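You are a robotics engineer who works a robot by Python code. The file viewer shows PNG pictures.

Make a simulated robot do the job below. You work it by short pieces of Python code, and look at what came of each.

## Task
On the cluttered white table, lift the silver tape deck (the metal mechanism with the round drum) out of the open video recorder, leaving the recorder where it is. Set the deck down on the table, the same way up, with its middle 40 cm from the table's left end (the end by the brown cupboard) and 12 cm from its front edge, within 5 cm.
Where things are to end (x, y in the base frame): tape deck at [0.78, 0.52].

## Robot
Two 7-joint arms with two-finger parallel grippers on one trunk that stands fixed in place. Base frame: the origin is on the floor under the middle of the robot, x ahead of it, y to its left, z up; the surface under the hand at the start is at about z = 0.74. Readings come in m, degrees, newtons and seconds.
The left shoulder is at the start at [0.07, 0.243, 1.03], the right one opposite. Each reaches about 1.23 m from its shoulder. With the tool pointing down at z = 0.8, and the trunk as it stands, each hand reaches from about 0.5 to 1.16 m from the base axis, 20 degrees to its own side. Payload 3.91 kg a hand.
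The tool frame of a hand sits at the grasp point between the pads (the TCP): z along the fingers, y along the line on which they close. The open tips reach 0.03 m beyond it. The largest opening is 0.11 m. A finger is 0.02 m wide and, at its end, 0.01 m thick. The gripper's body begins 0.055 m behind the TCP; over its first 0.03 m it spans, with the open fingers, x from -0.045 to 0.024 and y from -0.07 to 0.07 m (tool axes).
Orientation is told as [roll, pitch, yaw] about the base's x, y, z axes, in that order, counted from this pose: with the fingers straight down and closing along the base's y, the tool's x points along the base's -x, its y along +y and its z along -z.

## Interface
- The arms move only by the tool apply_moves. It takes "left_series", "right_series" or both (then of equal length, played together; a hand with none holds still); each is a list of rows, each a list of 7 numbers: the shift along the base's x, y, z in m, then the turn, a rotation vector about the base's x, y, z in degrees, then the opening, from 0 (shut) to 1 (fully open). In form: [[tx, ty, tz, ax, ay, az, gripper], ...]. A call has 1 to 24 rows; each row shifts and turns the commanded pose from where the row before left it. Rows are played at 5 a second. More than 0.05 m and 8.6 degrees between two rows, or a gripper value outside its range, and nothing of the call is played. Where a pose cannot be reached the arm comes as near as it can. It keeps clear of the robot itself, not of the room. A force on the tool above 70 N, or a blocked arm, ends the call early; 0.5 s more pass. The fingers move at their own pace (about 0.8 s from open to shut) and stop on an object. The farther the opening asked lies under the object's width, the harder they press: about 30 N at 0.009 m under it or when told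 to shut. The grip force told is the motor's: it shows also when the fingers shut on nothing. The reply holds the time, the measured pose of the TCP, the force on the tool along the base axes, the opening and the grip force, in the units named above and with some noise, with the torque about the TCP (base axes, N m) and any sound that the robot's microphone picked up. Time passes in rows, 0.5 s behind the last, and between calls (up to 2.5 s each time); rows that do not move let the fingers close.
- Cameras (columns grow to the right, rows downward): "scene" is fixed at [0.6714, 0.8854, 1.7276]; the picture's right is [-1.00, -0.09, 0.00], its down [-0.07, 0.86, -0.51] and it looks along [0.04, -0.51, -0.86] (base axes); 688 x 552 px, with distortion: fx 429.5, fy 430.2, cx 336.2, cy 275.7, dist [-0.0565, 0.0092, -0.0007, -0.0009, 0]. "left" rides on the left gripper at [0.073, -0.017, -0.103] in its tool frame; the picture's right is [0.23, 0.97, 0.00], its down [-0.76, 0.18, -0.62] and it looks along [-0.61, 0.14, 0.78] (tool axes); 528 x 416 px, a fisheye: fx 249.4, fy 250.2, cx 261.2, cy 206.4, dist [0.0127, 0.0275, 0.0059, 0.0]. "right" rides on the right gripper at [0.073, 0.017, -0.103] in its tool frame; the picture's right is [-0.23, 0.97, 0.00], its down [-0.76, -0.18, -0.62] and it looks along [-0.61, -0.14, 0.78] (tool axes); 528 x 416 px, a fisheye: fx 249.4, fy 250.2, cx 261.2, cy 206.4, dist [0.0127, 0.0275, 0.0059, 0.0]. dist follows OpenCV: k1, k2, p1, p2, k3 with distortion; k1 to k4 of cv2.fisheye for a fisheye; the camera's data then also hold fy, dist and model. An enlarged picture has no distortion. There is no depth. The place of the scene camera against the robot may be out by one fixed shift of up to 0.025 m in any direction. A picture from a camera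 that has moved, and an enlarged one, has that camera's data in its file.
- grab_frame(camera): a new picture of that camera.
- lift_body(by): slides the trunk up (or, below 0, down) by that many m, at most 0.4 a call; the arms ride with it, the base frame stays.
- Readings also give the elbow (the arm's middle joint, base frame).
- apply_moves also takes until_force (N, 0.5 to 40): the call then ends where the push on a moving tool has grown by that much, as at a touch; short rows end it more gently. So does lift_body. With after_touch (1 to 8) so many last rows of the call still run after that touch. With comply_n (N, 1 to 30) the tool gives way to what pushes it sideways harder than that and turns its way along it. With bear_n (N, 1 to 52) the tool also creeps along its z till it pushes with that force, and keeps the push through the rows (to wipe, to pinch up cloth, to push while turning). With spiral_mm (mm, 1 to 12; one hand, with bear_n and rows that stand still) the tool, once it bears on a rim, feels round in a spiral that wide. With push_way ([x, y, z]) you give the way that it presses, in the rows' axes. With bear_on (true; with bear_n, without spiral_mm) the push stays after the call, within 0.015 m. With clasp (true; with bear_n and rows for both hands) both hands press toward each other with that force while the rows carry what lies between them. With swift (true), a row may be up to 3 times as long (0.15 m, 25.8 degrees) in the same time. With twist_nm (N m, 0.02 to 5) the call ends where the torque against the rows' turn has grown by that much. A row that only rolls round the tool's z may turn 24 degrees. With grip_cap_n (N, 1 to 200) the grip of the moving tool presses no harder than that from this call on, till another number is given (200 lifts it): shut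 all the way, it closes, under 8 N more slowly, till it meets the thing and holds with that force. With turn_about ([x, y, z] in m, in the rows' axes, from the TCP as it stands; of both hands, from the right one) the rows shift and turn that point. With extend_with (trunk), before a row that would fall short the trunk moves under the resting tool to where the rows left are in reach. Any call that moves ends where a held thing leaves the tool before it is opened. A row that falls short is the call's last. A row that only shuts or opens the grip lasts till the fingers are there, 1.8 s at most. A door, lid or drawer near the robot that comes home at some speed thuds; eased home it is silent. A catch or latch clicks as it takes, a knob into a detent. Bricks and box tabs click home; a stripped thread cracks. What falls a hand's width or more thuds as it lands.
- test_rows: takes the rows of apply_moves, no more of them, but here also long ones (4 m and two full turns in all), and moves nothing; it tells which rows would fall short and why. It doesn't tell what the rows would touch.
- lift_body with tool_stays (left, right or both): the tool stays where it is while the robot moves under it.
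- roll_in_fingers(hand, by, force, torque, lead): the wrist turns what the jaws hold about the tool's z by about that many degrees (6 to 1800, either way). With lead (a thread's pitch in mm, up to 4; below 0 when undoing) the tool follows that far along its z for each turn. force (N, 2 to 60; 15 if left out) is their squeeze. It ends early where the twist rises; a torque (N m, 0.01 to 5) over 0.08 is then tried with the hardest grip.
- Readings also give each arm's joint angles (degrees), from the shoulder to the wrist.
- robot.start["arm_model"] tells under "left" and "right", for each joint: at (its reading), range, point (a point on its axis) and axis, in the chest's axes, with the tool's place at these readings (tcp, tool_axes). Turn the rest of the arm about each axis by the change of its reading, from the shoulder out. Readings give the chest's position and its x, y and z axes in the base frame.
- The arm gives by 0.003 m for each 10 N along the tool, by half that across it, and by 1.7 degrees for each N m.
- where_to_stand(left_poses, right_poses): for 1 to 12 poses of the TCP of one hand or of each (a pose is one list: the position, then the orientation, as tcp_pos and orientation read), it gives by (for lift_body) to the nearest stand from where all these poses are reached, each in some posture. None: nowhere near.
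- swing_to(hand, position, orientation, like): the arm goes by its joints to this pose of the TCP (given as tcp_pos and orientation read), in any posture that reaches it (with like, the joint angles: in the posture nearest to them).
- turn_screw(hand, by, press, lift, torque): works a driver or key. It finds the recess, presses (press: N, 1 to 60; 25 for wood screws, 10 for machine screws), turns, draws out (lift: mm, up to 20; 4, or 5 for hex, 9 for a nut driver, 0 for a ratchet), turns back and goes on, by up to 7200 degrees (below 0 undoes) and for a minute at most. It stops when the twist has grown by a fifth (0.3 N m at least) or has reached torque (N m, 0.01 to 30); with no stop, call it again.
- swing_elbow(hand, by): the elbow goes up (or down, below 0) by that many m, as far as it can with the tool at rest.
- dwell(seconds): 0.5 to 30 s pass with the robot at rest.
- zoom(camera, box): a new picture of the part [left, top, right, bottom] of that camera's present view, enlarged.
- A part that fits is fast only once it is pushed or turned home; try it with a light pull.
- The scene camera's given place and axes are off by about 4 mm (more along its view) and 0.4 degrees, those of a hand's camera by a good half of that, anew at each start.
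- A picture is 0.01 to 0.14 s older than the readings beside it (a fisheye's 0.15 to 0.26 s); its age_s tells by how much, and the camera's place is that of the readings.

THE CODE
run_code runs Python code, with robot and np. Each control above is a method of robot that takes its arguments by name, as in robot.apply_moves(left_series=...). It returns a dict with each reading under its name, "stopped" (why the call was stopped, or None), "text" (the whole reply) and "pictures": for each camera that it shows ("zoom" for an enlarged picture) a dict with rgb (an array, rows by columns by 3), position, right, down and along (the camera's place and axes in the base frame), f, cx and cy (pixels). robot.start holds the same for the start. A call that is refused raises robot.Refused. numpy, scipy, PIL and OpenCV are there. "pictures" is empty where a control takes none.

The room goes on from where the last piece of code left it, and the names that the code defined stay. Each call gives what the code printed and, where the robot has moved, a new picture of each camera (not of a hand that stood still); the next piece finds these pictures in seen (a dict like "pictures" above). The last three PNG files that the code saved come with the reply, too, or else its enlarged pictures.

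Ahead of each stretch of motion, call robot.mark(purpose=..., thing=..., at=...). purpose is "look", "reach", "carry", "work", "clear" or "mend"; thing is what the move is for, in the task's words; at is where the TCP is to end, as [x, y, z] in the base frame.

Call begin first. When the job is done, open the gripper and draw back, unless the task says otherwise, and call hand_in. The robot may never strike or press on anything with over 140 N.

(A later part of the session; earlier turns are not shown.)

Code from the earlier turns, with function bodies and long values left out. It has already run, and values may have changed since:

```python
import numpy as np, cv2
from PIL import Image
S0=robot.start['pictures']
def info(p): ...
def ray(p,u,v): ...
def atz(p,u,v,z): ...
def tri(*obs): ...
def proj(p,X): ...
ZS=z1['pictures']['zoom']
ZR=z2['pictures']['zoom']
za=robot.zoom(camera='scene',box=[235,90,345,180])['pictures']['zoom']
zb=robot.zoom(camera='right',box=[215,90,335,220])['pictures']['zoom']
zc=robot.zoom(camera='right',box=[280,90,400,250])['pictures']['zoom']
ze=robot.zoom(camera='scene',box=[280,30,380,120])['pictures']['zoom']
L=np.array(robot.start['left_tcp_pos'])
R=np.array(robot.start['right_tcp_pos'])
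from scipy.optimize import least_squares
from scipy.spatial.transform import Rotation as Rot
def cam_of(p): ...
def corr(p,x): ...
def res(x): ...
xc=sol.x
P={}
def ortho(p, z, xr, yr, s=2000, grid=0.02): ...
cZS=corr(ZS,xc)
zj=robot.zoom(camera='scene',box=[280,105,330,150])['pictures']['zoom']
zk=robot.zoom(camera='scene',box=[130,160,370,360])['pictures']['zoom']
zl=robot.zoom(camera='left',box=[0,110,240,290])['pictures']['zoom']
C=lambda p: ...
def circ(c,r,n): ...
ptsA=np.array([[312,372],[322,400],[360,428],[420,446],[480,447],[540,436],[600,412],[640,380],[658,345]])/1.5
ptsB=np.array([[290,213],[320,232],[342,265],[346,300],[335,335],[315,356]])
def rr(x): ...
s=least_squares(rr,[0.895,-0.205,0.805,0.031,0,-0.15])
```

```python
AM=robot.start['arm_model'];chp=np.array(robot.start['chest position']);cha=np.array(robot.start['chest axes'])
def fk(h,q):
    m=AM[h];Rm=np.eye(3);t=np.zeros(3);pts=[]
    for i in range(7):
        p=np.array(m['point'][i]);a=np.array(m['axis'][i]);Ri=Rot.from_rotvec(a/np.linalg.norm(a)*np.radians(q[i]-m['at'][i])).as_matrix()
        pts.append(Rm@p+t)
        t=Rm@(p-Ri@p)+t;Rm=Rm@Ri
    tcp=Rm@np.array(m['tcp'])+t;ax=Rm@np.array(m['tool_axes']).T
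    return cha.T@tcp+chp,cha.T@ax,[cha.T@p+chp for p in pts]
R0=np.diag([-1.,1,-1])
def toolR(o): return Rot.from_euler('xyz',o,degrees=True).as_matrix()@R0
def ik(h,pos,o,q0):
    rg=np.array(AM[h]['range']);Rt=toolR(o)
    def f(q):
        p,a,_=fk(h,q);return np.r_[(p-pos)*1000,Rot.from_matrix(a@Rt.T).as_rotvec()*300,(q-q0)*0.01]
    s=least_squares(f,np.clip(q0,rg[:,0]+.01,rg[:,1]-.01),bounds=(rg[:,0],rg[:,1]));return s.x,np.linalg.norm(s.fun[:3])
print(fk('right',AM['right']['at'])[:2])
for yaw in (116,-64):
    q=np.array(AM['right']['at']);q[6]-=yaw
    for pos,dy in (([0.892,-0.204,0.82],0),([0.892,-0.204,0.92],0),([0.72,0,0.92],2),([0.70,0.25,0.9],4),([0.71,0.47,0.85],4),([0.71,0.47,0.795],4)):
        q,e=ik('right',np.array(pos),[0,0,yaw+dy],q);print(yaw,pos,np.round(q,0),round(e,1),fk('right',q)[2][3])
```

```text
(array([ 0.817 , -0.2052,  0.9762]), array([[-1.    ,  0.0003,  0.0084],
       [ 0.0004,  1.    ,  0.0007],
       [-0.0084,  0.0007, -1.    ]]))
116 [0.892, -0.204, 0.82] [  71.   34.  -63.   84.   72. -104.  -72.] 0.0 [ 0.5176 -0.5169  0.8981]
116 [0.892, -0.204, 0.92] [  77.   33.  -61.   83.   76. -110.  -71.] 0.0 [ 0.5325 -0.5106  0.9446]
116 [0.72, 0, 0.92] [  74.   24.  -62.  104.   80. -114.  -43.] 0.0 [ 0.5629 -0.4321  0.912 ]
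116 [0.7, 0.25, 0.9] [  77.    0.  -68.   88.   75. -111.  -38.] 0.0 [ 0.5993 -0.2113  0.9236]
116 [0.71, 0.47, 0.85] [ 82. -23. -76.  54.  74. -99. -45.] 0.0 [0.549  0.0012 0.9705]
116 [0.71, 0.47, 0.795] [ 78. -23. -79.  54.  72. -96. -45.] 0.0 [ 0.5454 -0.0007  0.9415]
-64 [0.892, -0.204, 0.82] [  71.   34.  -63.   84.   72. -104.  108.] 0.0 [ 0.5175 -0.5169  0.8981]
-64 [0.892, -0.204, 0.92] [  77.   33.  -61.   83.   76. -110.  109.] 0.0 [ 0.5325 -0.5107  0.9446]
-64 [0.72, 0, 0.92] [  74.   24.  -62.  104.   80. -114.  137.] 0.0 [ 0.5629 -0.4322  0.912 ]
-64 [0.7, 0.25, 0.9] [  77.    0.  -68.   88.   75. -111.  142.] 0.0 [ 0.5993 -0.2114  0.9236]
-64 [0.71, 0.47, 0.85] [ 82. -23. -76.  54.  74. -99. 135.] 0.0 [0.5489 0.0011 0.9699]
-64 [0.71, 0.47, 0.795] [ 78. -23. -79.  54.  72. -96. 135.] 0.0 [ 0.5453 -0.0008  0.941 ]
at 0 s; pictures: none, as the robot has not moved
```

```python
def ease(n):
    w=np.minimum(1,np.minimum(np.arange(n)+1,n-np.arange(n))/3.0);return w/w.sum()
def line(d,rot,g0,g1,n):
    w=ease(n);c=np.cumsum(w)
    return [[*(np.array(d)*a).tolist(),*(np.array(rot)*a).tolist(),float(g0+(g1-g0)*min(1,b))] for a,b in zip(w,c)]
def show(r):
    print(r['text'])
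cmdR=R.copy()
tgt=np.array([0.891,-0.2025,0.868])
robot.mark(purpose='reach',thing='tape deck',at=[0.891,-0.2025,0.819])
r=robot.apply_moves(right_series=line(tgt-cmdR,[0,0,-63],1,0.70,10));cmdR=tgt.copy()
show(r)
```

```text
clock: 3.6
left_tcp_pos: [0.6847, 0.5628, 0.9873]
left_orientation: [-0.2, 0.1, -0.1]
left_contact_force: [0.0, -0.5, -0.3]
left_ft_torque: [0.02, -0.01, 0.04]
left_gripper_width: 0.1097
left_gripper_force: 0.1
left_joint angles: [64.7, 71.1, -41.4, 103.8, 87.4, -115.2, 28.6]
left_elbow: [0.2623, 0.7457, 0.9734]
right_tcp_pos: [0.8915, -0.2027, 0.8702]
right_orientation: [0.0, -0.1, -63.1]
right_contact_force: [-0.4, -0.2, -0.1]
right_ft_torque: [0.01, 0.03, -0.02]
right_gripper_width: 0.0772
right_gripper_force: 0.1
right_joint angles: [83.2, 37.3, -75.5, 85.8, 83.3, -99.4, 110.3]
right_elbow: [0.5207, -0.5443, 0.9863]
right joints allow a turn about the tool's z of: [60.0, -280.0]
trunk travel left (down, up): [-0.475, 0.465]
chest position: [0.0101, 0.0034, 1.031]
chest axes: [[1.0, 0.0, -0.0094], [0.0, 1.0, -0.0022], [0.0094, 0.0022, 1.0]]
at 4 s; pictures: scene, right
```

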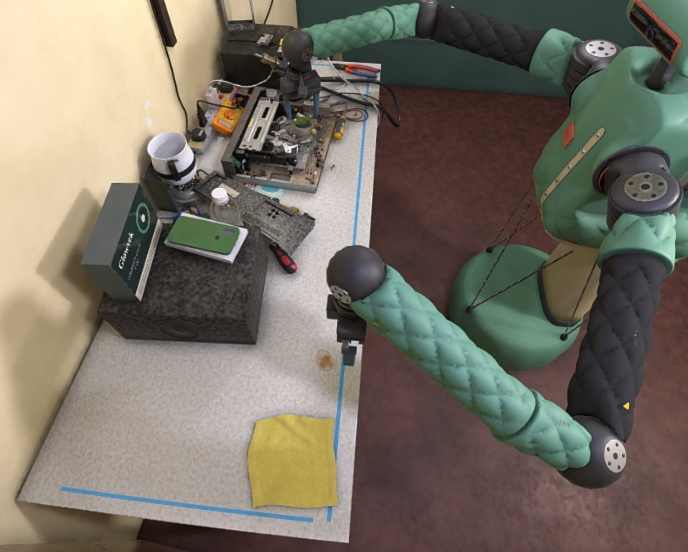

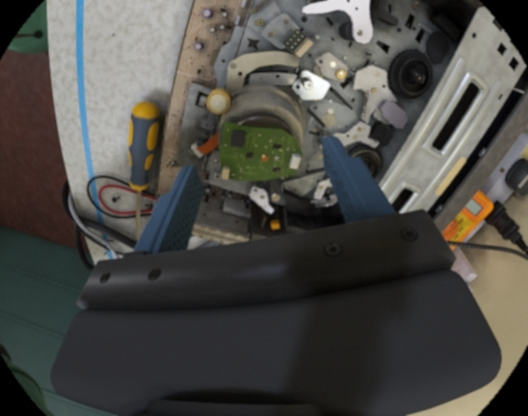

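```python
def cam_of(p):
    pos=np.array(p['position'])
    if abs(pos[2]-1.7276)<1e-3: return 'scene'
    return p.get('cam') or ('left' if pos[1]>0.3 else 'right')
zm=robot.zoom(camera='right',box=[175,60,365,230])['pictures']['zoom']
zn=robot.zoom(camera='scene',box=[265,85,340,150])['pictures']['zoom']
def draw(p,curves,name,s=1.7):
    im=cv2.resize(p['rgb'],None,fx=s,fy=s,interpolation=cv2.INTER_CUBIC).copy()
    for c,col in curves:
        uv=(proj(p,c)+0.5)*s-0.5
        cv2.polylines(im,[np.round(uv*16).astype(np.int32)],True,col,1,cv2.LINE_AA,4)
    Image.fromarray(im).save(name)
def tips(tcp,yaw,w,dz=0.03):
    Rt=toolR([0,0,yaw]);o=[]
    for s in(1,-1):
        o.append(np.array([tcp+Rt@np.array([a,s*(w/2+b),dz]) for a,b in((-.01,0),(.01,0),(.01,.01),(-.01,.01))]))
    return o
cur=np.array(r['right_tcp_pos'])
cv=[(circ([0.892,-0.204,0.807],0.031,[0.08,-0.19,1]),(255,0,0))]+[(t,(0,255,255)) for t in tips(cur,-63,0.077)]+[(t,(255,255,0)) for t in tips(np.r_[cur[:2],0.82],-63,0.077)]
draw(zm,cv,'a.png');draw(C(zn),cv,'b.png')
```

```text
at 4 s; pictures: a.png, b.png
```

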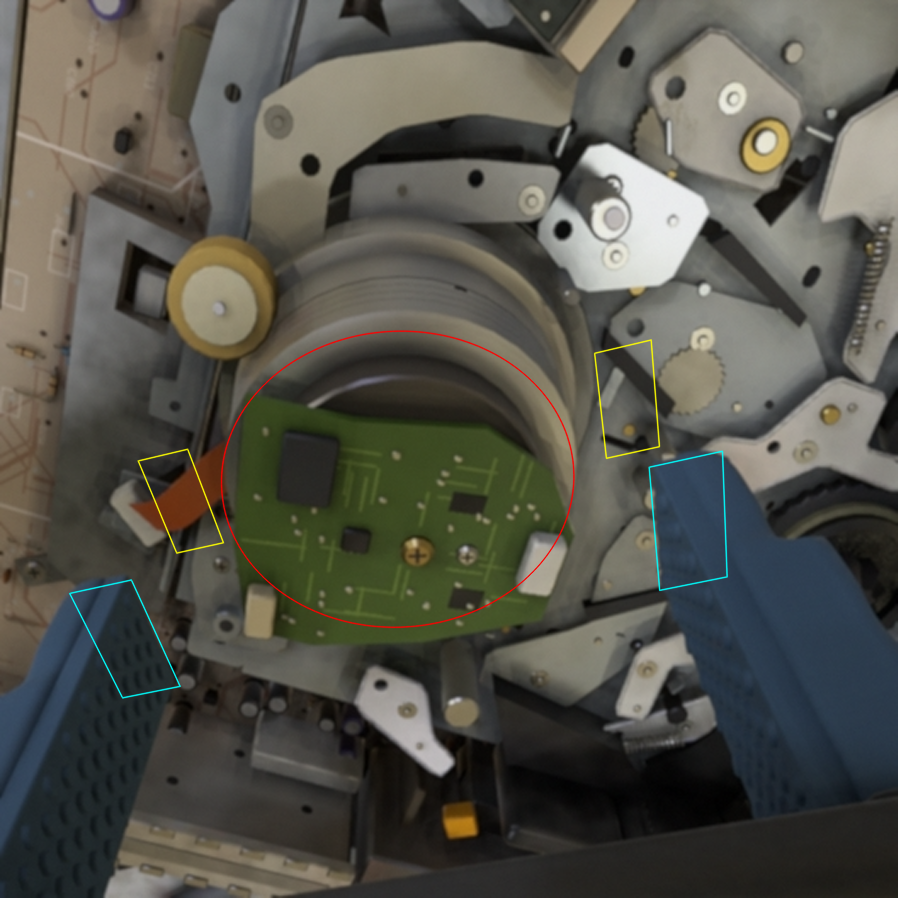

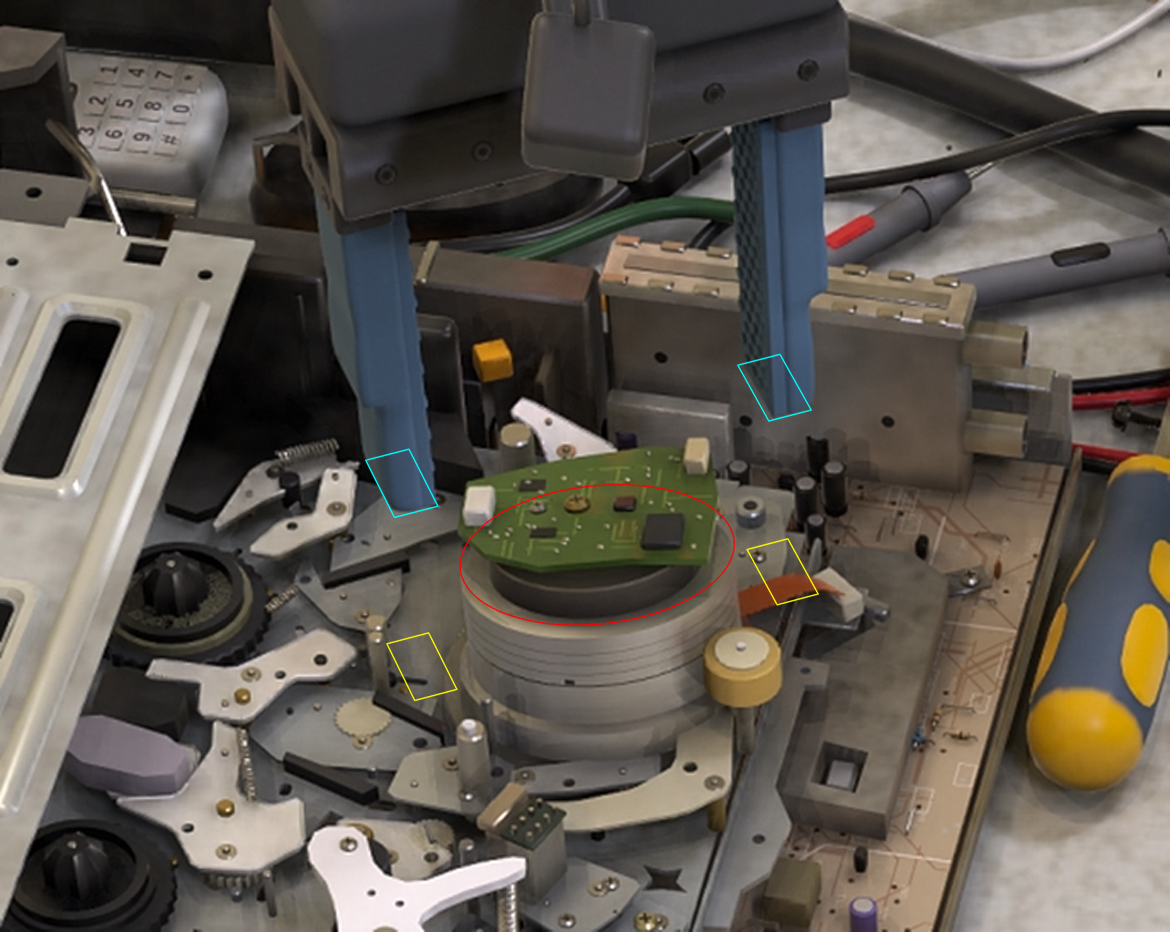

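```python
tgt=np.array([0.891,-0.2025,0.817])
r=robot.apply_moves(right_series=line(tgt-cmdR,[0,0,0],0.70,0.70,5),until_force=6)
print(r['stopped'],r['right_tcp_pos'],r['right_contact_force'])
if r['stopped'] is None:
    cmdR=tgt.copy()
    r=robot.apply_moves(right_series=[[0,0,0,0,0,0,0]])
show(r)
```

```text
None [0.8904, -0.2027, 0.8174] [-0.1, -0.3, 0.3]
clock: 7.2
left_tcp_pos: [0.6847, 0.5628, 0.9873]
left_orientation: [-0.2, 0.1, -0.1]
left_contact_force: [0.2, -0.4, 0.6]
left_mean force: [0.19, 0.11, -0.04]
left_ft_torque: [0.0, -0.01, 0.02]
left_gripper_width: 0.1097
left_gripper_force: 0.0
left_joint angles: [64.8, 71.0, -41.4, 103.7, 87.4, -115.4, 28.6]
left_elbow: [0.2606, 0.7459, 0.9707]
right_tcp_pos: [0.889, -0.202, 0.8196]
right_orientation: [0.3, -0.1, -63.2]
right_contact_force: [-2.3, 0.9, 4.0]
right_mean force: [-0.47, 0.34, 2.58]
right_ft_torque: [-0.03, -0.1, -0.02]
right_gripper_width: 0.0641
right_gripper_force: 29.1
right_joint angles: [80.6, 37.7, -77.0, 86.2, 81.6, -96.0, 110.3]
right_elbow: [0.5155, -0.5449, 0.9626]
right joints allow a turn about the tool's z of: [60.0, -280.0]
trunk travel left (down, up): [-0.475, 0.465]
chest position: [0.0106, 0.0028, 1.0294]
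chest axes: [[1.0, -0.0001, -0.0089], [0.0, 1.0, -0.0023], [0.0089, 0.0023, 1.0]]
at 7 s; pictures: scene, right
```

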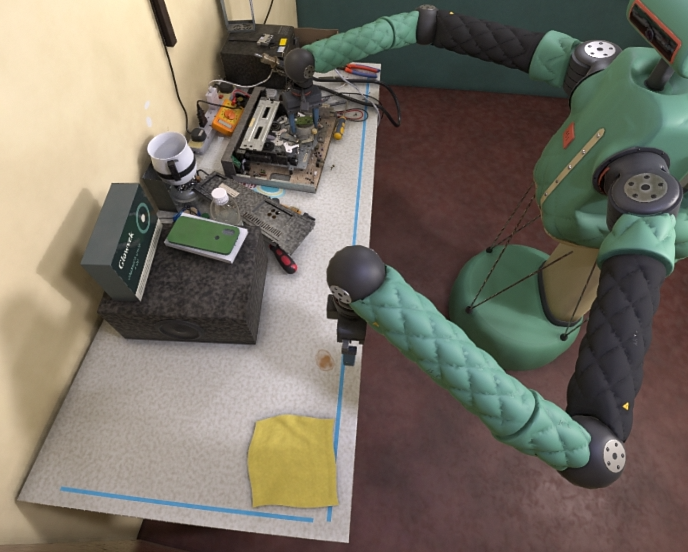

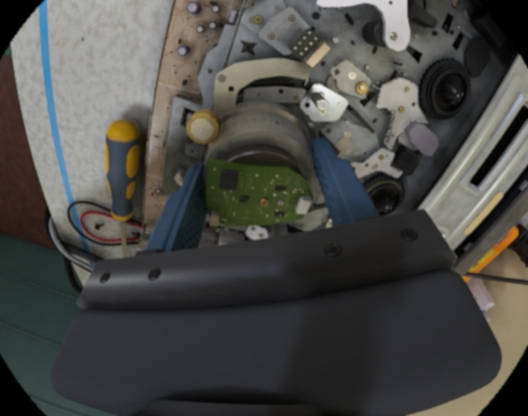

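```python
ref_s=robot.zoom(camera='scene',box=[210,70,360,200])['pictures']['zoom']
ref_r=seen['right']
robot.mark(purpose='carry',thing='tape deck',at=[0.71,0.47,0.795])
d=np.array([-0.002,0,0.025])
r=robot.apply_moves(right_series=line(d,[0,0,0],0,0,5),until_force=25)
show(r)
if r['stopped'] is None: cmdR=cmdR+d
s1=robot.zoom(camera='scene',box=[210,70,360,200])['pictures']['zoom']
```

```text
clock: 8.8
left_tcp_pos: [0.6849, 0.5625, 0.9875]
left_orientation: [-0.2, 0.1, -0.2]
left_contact_force: [-0.1, -0.1, -0.7]
left_ft_torque: [-0.02, 0.0, -0.03]
left_gripper_width: 0.1097
left_gripper_force: 0.0
left_joint angles: [64.8, 71.1, -41.3, 103.9, 87.5, -115.3, 28.6]
left_elbow: [0.2602, 0.7454, 0.9702]
right_tcp_pos: [0.8884, -0.2036, 0.8396]
right_orientation: [-1.5, 0.3, -63.1]
right_contact_force: [0.3, 0.4, -9.8]
right_ft_torque: [-0.29, 0.64, 0.08]
right_gripper_width: 0.0611
right_gripper_force: 26.8
right_joint angles: [82.3, 37.4, -77.2, 85.8, 83.5, -98.3, 110.4]
right_elbow: [0.5164, -0.5382, 0.9793]
right joints allow a turn about the tool's z of: [60.0, -280.0]
trunk travel left (down, up): [-0.475, 0.465]
chest position: [0.0101, 0.0028, 1.0297]
chest axes: [[0.9999, 0.0, -0.0104], [0.0, 1.0, -0.002], [0.0104, 0.002, 0.9999]]
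at 9 s; pictures: scene, right, 041_zoom.png, 043_zoom.png
```

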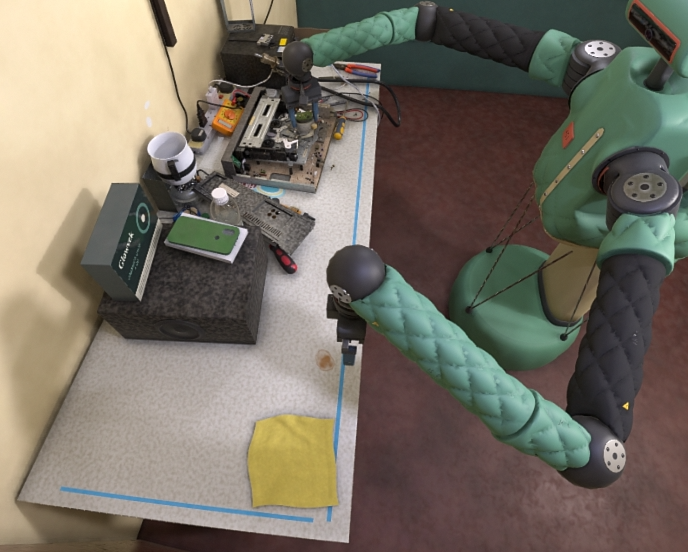

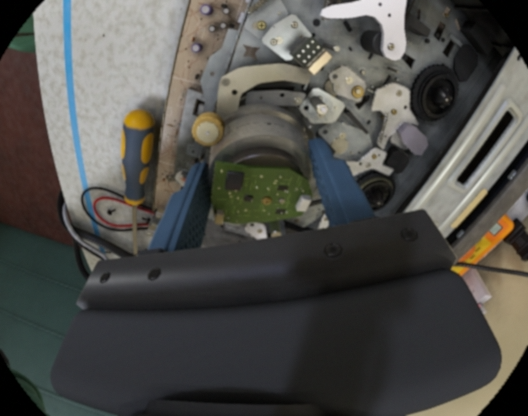

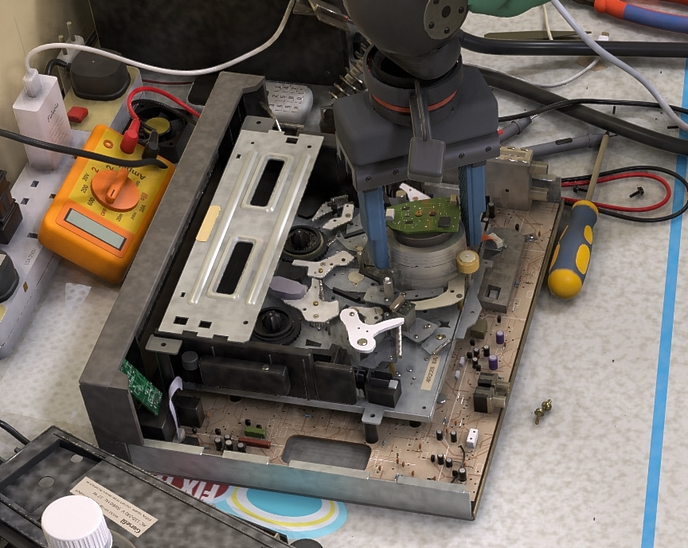

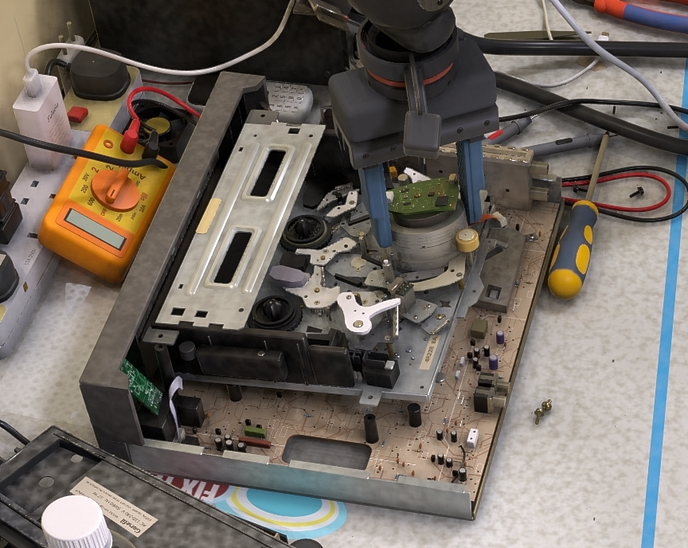

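```python
r1=seen['right']
g=robot.grab_frame(camera='right');r2=g['pictures']['right']
s2=robot.zoom(camera='scene',box=[210,70,360,200])['pictures']['zoom']
def gray(p): return cv2.cvtColor(p['rgb'],cv2.COLOR_RGB2GRAY)
def track(a,b,pts):
    p0=np.array(pts,np.float32)[:,None]
    p1,st,er=cv2.calcOpticalFlowPyrLK(gray(a),gray(b),p0,None,winSize=(21,21),maxLevel=2)
    return p1[:,0]
# deck points (world, at rest) with known places
DP={k:P[k] for k in('roller','boardscrew','reelL','cornerFL','tabL','star','conn1','chip')}
DP.update(bh=np.array([1.0062,-0.0752,0.8207]),bFR=np.array([0.9823,-0.2872,0.8195]),guide=np.array([0.9146,-0.1544,0.7998]),lever=np.array([0.9349,-0.1083,0.8047]))
DP['bBL']=atz(cZS,155,333,0.82);DP['bBR']=atz(cZS,240,131,0.82)
ks=list(DP);X0=np.array([DP[k] for k in ks])
u0=proj(cZS,X0);ua=track(ZS,ref_s,u0);ub=track(ref_s,s1,ua);uc=track(s1,s2,ub)
for k,a,b,c,d_ in zip(ks,u0,ua,ub,uc): print(k,np.round(a),np.round(b-a,1),np.round(c-b,1),np.round(d_-c,1))
pts=[(202,127),(245,48),(324,103),(445,88),(366,88),(278,198),(400,40),(420,135),(480,135)]
a=track(ref_r,r1,pts);b=track(r1,r2,a);print(np.c_[np.array(pts),a-np.array(pts),b-a])
print(g['text'])
```

```text
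roller [464. 257.] [ 3.8 -0.4] [ -0.6 -21.8] [-0.  0.]
boardscrew [416. 214.] [ 3.2 -0.9] [ -1.4 -18.9] [-0. -0.]
reelL [268. 319.] [ 3.4 -0.7] [  0.3 -11.5] [-0.  0.]
cornerFL [427. 416.] [ 3.5 -0.9] [ -2.3 -20. ] [ 0. -0.]
tabL [368. 416.] [ 3.4 -0.8] [ -2.3 -17.9] [-0.  0.]
star [440. 325.] [ 3.2 -1. ] [-1.4  5. ] [-0.  0.]
conn1 [387. 213.] [ 3.4 -0.9] [ -0.5 -17.3] [0. 0.]
chip [441. 222.] [ 25.6 -36.2] [ -1.9 -13.8] [-0. -0.]
bh [240. 323.] [ 3.5 -0.6] [ -4.8 -12.6] [-0.  0.]
bFR [321. 137.] [ 2.5 -0.4] [  1.7 -11.3] [ 0. -0.]
guide [384. 279.] [ 3.3 -0.5] [ -1.  -17.7] [ 0. -0.]
lever [347. 315.] [ 3.5 -0.7] [ -3.  -16.6] [-0. -0.]
bBL [155. 333.] [ 3.6 -0.6] [-2.4 -8.4] [0. 0.]
bBR [240. 131.] [ 2.9 -0.6] [ 3.7 -6.6] [-0.  0.]
[[202.     127.       6.1131   3.4461  -0.0355  -0.0049]
 [245.      48.       3.6337   5.4995  -0.0032  -0.0095]
 [324.     103.       0.6865   3.9345   0.0139   0.008 ]
 [445.      88.     -10.0486   4.9933   0.0079  -0.0014]
 [366.      88.      -4.4431   3.926    0.0045  -0.0087]
 [278.     198.       2.1463  -1.1548   0.0069   0.022 ]
 [400.      40.      -3.832    9.4965  -0.0022  -0.0073]
 [420.     135.      -8.8132   1.7657  -0.0053   0.0033]
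 [480.     135.      12.9619 -36.2005  -0.0353   0.0655]]
taken
at 9 s; pictures: 046_zoom.png
```

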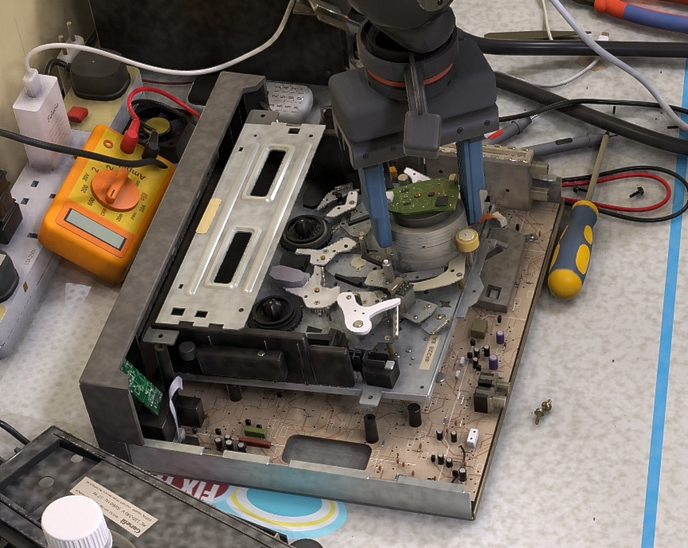

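```python
good=[k for k in ks if k not in('star','chip','bh')]
idx=[ks.index(k) for k in good]
Xg=X0[idx];piv=np.array([0.891,-0.2025,0.80])
def app(x,X): return Rot.from_rotvec(x[3:]).apply(X-piv)+piv+x[:3]
# rest pose after grip
sA=least_squares(lambda x:np.r_[(proj(cZS,app(x,Xg))-ua[idx]).ravel(),x[2]*5000,x[3:5]*2000],np.zeros(6)).x;print('after grip',sA)
rk=['roller','boardscrew','reelL','guide','lever','conn1']
Xr=np.array([DP[k] for k in rk])
v0=proj(ref_r,app(sA,Xr));v1=track(ref_r,r1,v0);print(np.c_[v0,v1-v0])
f=lambda x:np.r_[(proj(cZS,app(x,Xg))-ub[idx]).ravel(),(proj(r1,app(x,Xr))-v1).ravel()]
s=least_squares(f,np.zeros(6),loss='soft_l1');sB=s.x;print(sB[:3],np.degrees(sB[3:]),np.round(f(sB),1))
corners=np.array([[0.868,-0.042,0.765],[0.851,-0.272,0.765],[1.075,-0.05,0.765],[1.057,-0.29,0.765]])
print(app(sB,corners)-corners)
```

```text
after grip [-0.0023 -0.001   0.      0.     -0.      0.0012]
[[203.7896 133.9644   5.8939   3.3751]
 [266.1257 205.6523   2.2245  -1.4011]
 [455.6554  95.4445 -11.1864   3.9891]
 [326.5586 108.9215  38.806  -39.1315]
 [398.4819  38.6945  -3.7716   9.5373]
 [305.5093 210.6538   0.2521  -2.7767]]
[-0.0025 -0.0052  0.0141] [ 0.3424  4.9059 -1.2027] [ -1.2   0.   -0.4   0.4  -0.    0.   -0.1  -0.4   0.    0.1  -1.4   0.5
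   0.2  -0.4  -0.4   0.2  -0.3   0.2  -0.8   0.4  -0.7   0.1  -2.1  -1.1
  -0.8   0.    0.4  -0.5 -40.   43.    0.2  -0.   -1.2   0.5]
[[-0.002  -0.0045  0.017 ]
 [-0.0068 -0.0041  0.0173]
 [-0.0029 -0.0088 -0.0007]
 [-0.0079 -0.0084 -0.0004]]
at 9 s; pictures: none, as the robot has not moved
```

```python
d=np.array([-0.002,0.002,0.015]);rot=[0,-4.5,0.5]
r=robot.apply_moves(right_series=line(d,rot,0,0,5),until_force=20)
show(r)
if r['stopped'] is None: cmdR=cmdR+d
r3=robot.grab_frame(camera='right')['pictures']['right']
s3=robot.zoom(camera='scene',box=[210,70,360,200])['pictures']['zoom']
pts=[(208,130),(248,53),(324,107),(435,93),(362,92),(280,197),(396,49),(411,137)]
print(track(r1,r3,pts)-np.array(pts))
```

```text
clock: 10.3
left_tcp_pos: [0.6851, 0.5628, 0.987]
left_orientation: [-0.2, 0.2, -0.1]
left_contact_force: [-1.2, 0.4, 0.2]
left_ft_torque: [-0.02, 0.02, -0.01]
left_gripper_width: 0.1097
left_gripper_force: 0.1
left_joint angles: [64.7, 71.1, -41.3, 103.8, 87.5, -115.3, 28.6]
left_elbow: [0.2602, 0.7454, 0.9702]
right_tcp_pos: [0.8844, -0.2011, 0.8585]
right_orientation: [3.4, -2.0, -62.7]
right_contact_force: [0.9, 1.5, -9.6]
right_ft_torque: [-0.27, 0.68, 0.02]
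right_gripper_width: 0.0608
right_gripper_force: 26.3
right_joint angles: [82.8, 38.8, -76.3, 89.4, 80.7, -96.1, 111.6]
right_elbow: [0.5106, -0.5495, 0.9861]
right joints allow a turn about the tool's z of: [60.0, -280.0]
trunk travel left (down, up): [-0.475, 0.465]
chest position: [0.0103, 0.0028, 1.0297]
chest axes: [[0.9999, 0.0, -0.0106], [0.0, 1.0, -0.002], [0.0106, 0.002, 0.9999]]
[[-0.0779 -0.038 ]
 [-1.0439  0.1189]
 [-0.3063  0.4054]
 [-0.8658  0.0315]
 [-0.2931 -0.0085]
 [ 0.0602 -0.2144]
 [-0.3283  0.253 ]
 [-0.4312  0.3586]]
at 10 s; pictures: scene, right, 049_zoom.png
```

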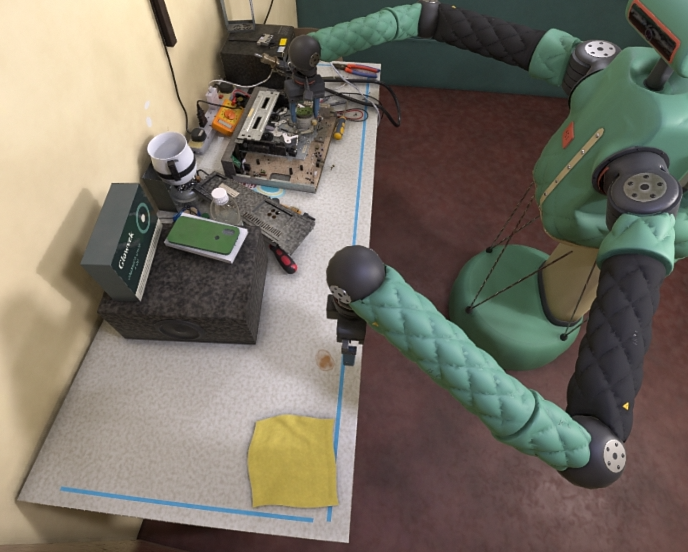

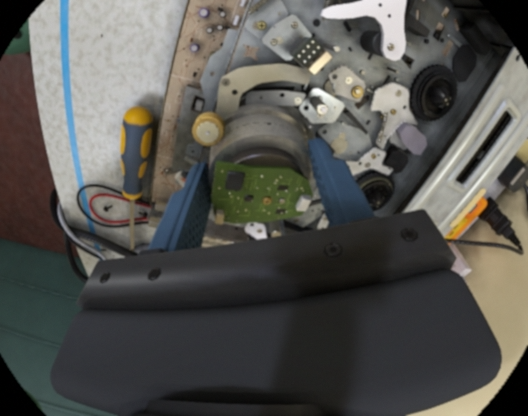

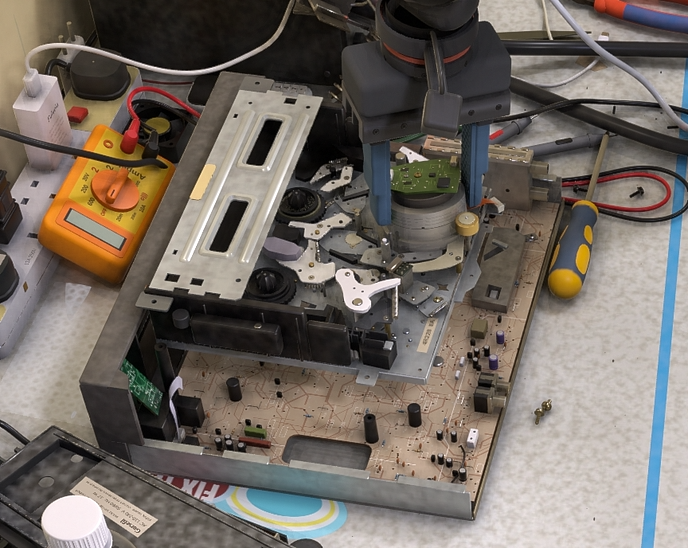

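```python
from scipy.interpolate import PchipInterpolator
W=np.array([cmdR,[0.878,-0.199,0.885],[0.845,-0.185,0.903],[0.77,-0.115,0.908],[0.708,0.02,0.905],[0.695,0.2,0.89],[0.700,0.38,0.858],[0.708,0.468,0.828]])
sw=np.r_[0,np.cumsum(np.linalg.norm(np.diff(W,axis=0),axis=1))]
sp=PchipInterpolator(sw,W);print(sw[-1])
v=np.array([.006,.012,.018,.024,.030,.035,.04,.043,.045,.046,.046,.046,.046,.046,.046,.046,.045,.043,.04,.035,.028,.021,.014,.007]);v*=sw[-1]/v.sum()
pp=sp(np.r_[0,np.minimum(np.cumsum(v),sw[-1])]);dd=np.diff(pp,axis=0);print(np.linalg.norm(dd,axis=1).max())
wz=np.r_[np.zeros(6),ease(14),np.zeros(4)]*5.0
rowsR=[[*a.tolist(),0,0,float(b),0] for a,b in zip(dd,wz)]
wl=np.r_[ease(14),np.zeros(10)]
rowsL=[[*(np.array([-0.09,0.2,-0.01])*a).tolist(),0,0,0,1] for a in wl]
print(robot.test_rows(right_series=rowsR,left_series=rowsL)['text'])
print(robot.test_rows(right_series=[[*(W[-1]-cmdR).tolist(),0,0,5,0],[0,0,-0.045,0,0,0,0]],left_series=[[-0.09,0.2,-0.01,0,0,0,1],[0,0,0,0,0,0,1]])['text'])
```

```text
0.7781597990313314
0.04551039745140355
every row is in reach
every row is in reach
at 10 s; pictures: scene
```

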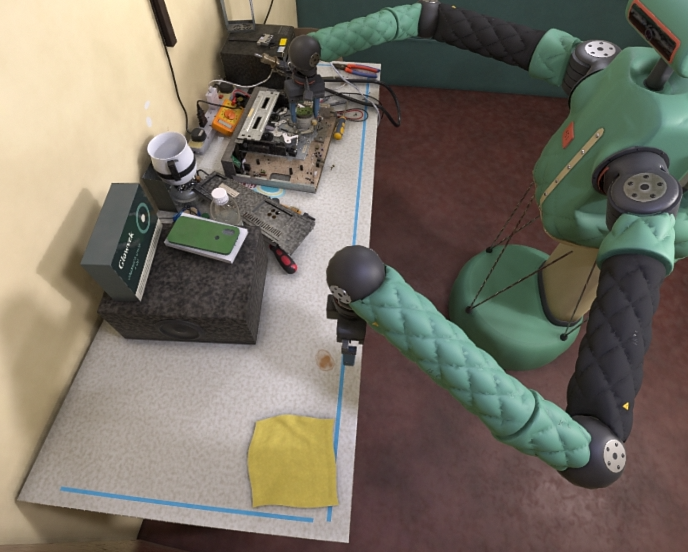

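```python
W=np.array([cmdR,[0.878,-0.199,0.885],[0.845,-0.185,0.903],[0.77,-0.115,0.908],[0.708,0.02,0.907],[0.695,0.2,0.90],[0.700,0.38,0.876],[0.708,0.468,0.838]])
sw=np.r_[0,np.cumsum(np.linalg.norm(np.diff(W,axis=0),axis=1))]
sp=PchipInterpolator(sw,W);v*=sw[-1]/v.sum()
pp=sp(np.r_[0,np.minimum(np.cumsum(v),sw[-1])]);dd=np.diff(pp,axis=0)
rowsR=[[*a.tolist(),0,0,float(b),0] for a,b in zip(dd,wz)]
t=robot.test_rows(right_series=rowsR,left_series=rowsL)['text'];print(t)
if 'every row' in t:
    robot.mark(purpose='carry',thing='tape deck',at=[0.708,0.468,0.797])
    r=robot.apply_moves(right_series=rowsR,left_series=rowsL);show(r)
    if r['stopped'] is None: cmdR=W[-1].copy()
    r4=robot.grab_frame(camera='right')['pictures']['right']
    print(track(r3,r4,pts)-np.array(pts))
    s4=robot.zoom(camera='scene',box=[230,270,390,430])['pictures']['zoom']
```

```text
every row is in reach
clock: 14.1
left_tcp_pos: [0.5924, 0.7621, 0.978]
left_orientation: [0.0, 0.0, -0.1]
left_contact_force: [0.5, 0.2, 0.1]
left_ft_torque: [0.03, 0.0, -0.01]
left_gripper_width: 0.1097
left_gripper_force: 0.1
left_joint angles: [62.0, 90.3, -46.2, 97.4, 91.9, -105.3, 7.4]
left_elbow: [0.1069, 0.7844, 1.0405]
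right_tcp_pos: [0.6957, 0.2166, 0.9042]
right_orientation: [3.6, -2.2, -59.2]
right_contact_force: [0.0, 0.1, 0.4]
right_ft_torque: [0.04, -0.02, 0.02]
right_gripper_width: 0.0
right_gripper_force: 23.5
right_joint angles: [86.4, 7.3, -78.2, 94.8, 82.6, -101.1, 145.0]
right_elbow: [0.6146, -0.2746, 1.0021]
left joints allow a turn about the tool's z of: [170.0, -160.0]
right joints allow a turn about the tool's z of: [30.0, -310.0]
trunk travel left (down, up): [-0.475, 0.465]
chest position: [0.0082, 0.0055, 1.0282]
chest axes: [[1.0, 0.0008, -0.0078], [-0.0009, 1.0, -0.0037], [0.0078, 0.0037, 1.0]]
heard: thud
stopped in row 17 (right hand): the held thing left the tool; the commanded pose is now the measured one
[[  2.4921  65.0547]
 [  3.3739  56.5191]
 [ -7.2726  33.2535]
 [ 42.1331  30.1388]
 [ 15.694  -30.2777]
 [  0.5714  10.2161]
 [ 44.7457 -26.5638]
 [ 52.5376  28.0665]]
at 14 s; pictures: scene, right, left, 057_zoom.png
```

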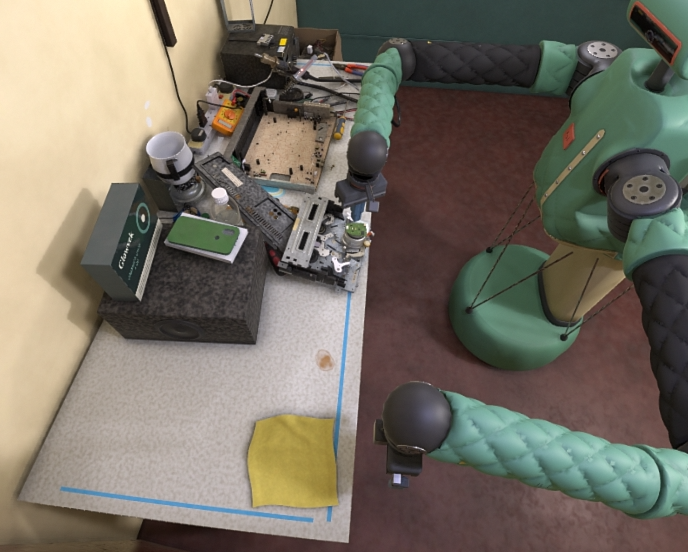

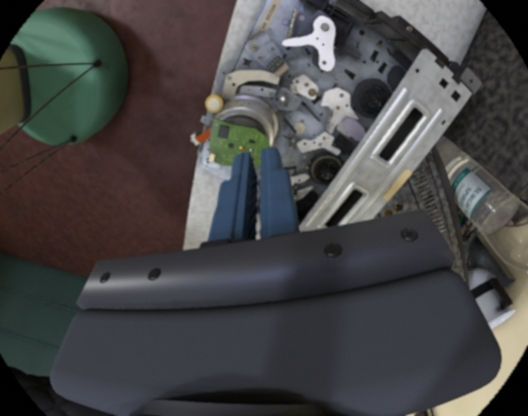

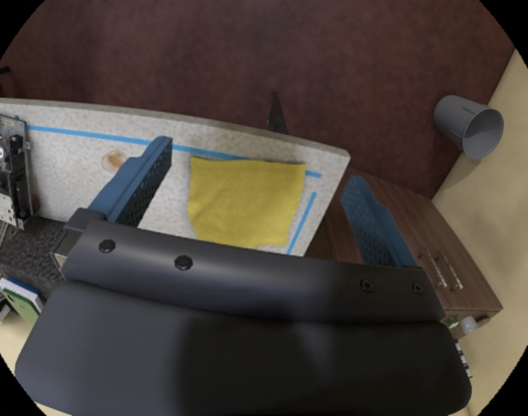

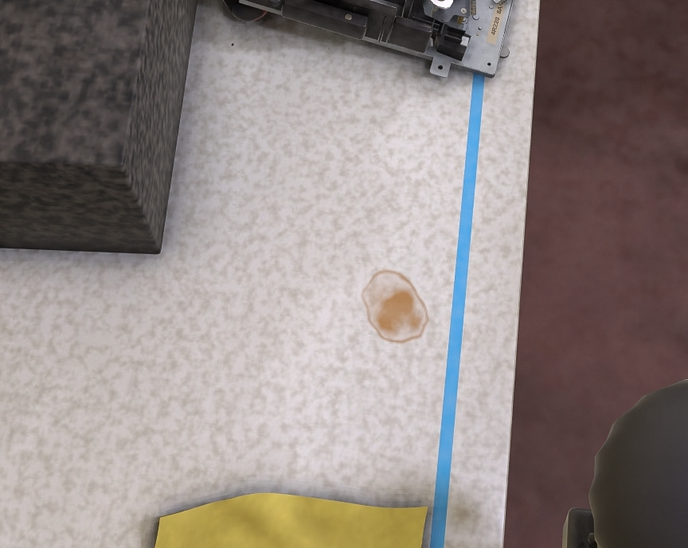

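```python
def cam_of(p):
    pos=np.array(p['position'])
    if abs(pos[2]-1.7276)<1e-3: return 'scene'
    return 'left' if pos[1]>0.6 or abs(pos[1]-0.5467)<1e-3 else 'right'
q1=robot.zoom(camera='scene',box=[130,160,370,360])['pictures']['zoom']
q2=robot.zoom(camera='scene',box=[255,185,385,300])['pictures']['zoom']
q3=robot.zoom(camera='scene',box=[170,135,320,265])['pictures']['zoom']
for n,q in zip('abc',(q1,q2,q3)):
    Image.fromarray(cv2.resize(q['rgb'],None,fx=1.5,fy=1.5,interpolation=cv2.INTER_CUBIC)).save(n+'.png')
```

```text
at 14 s; pictures: a.png, b.png, c.png
```

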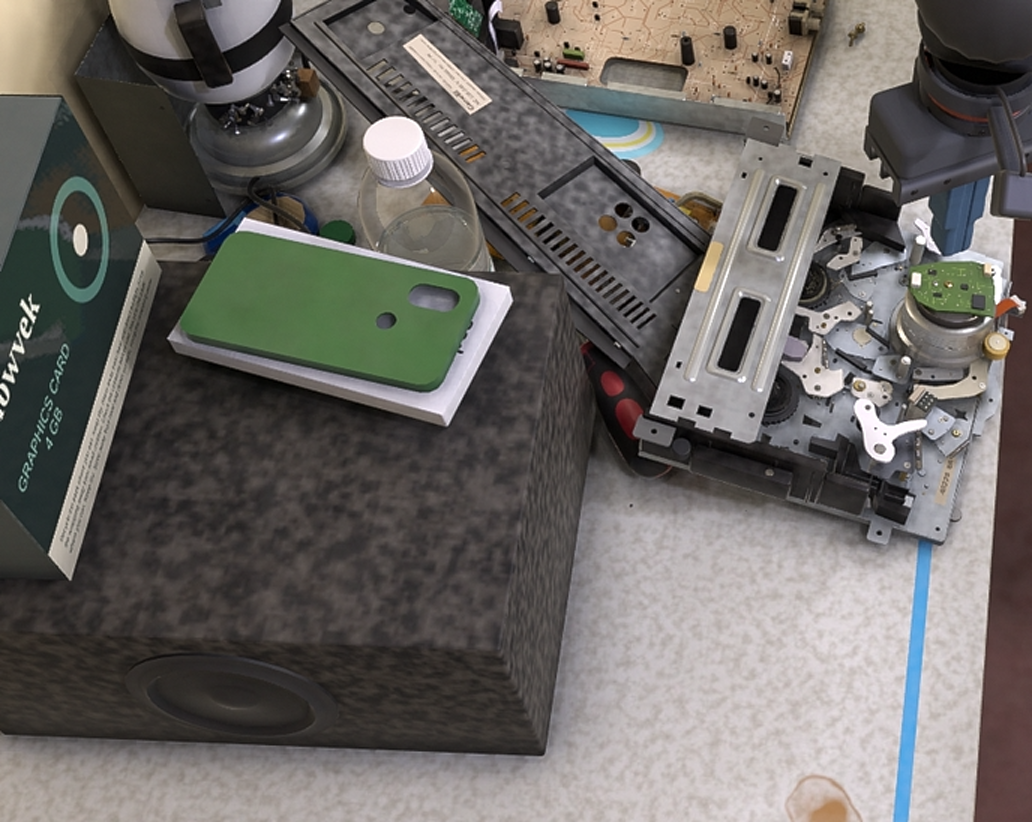

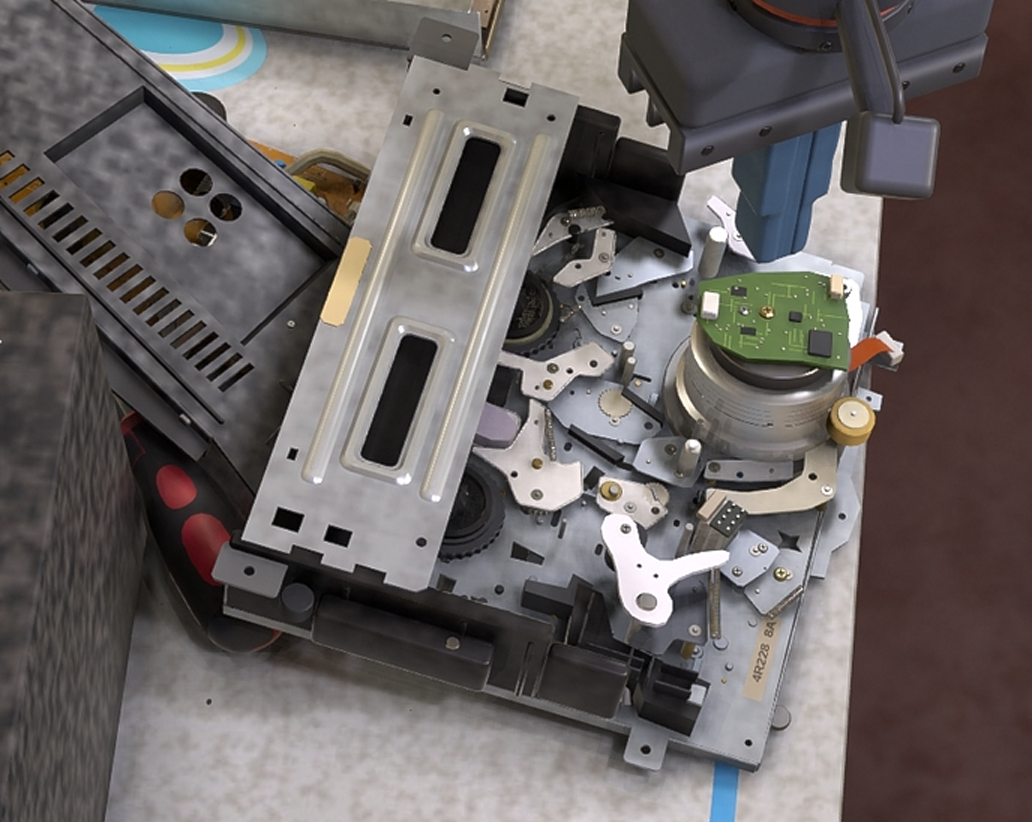

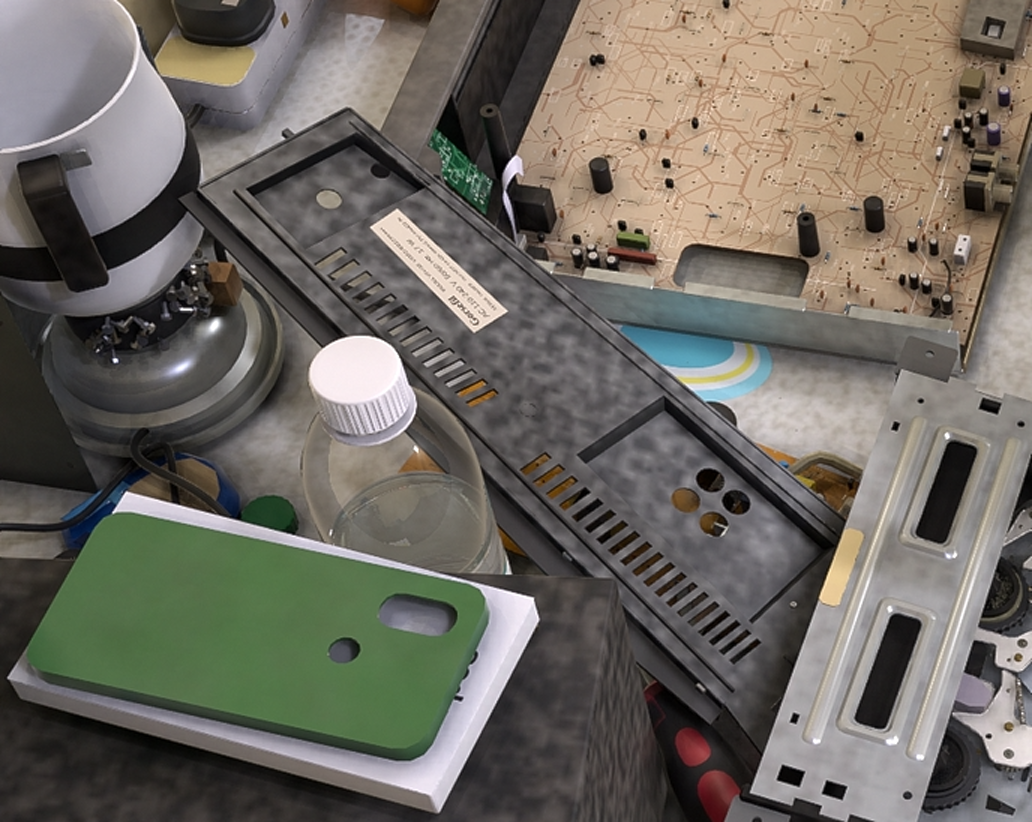

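```python
q4=robot.zoom(camera='right',box=[250,0,490,130])['pictures']['zoom']
q5=robot.zoom(camera='right',box=[180,50,400,240])['pictures']['zoom']
q6=robot.zoom(camera='left',box=[0,100,110,250])['pictures']['zoom']
for n,q in zip('abc',(q4,q5,q6)):
    Image.fromarray(cv2.resize(q['rgb'],None,fx=1.8,fy=1.8,interpolation=cv2.INTER_CUBIC)).save(n+'.png')
```

```text
at 14 s; pictures: a.png, b.png, c.png
```

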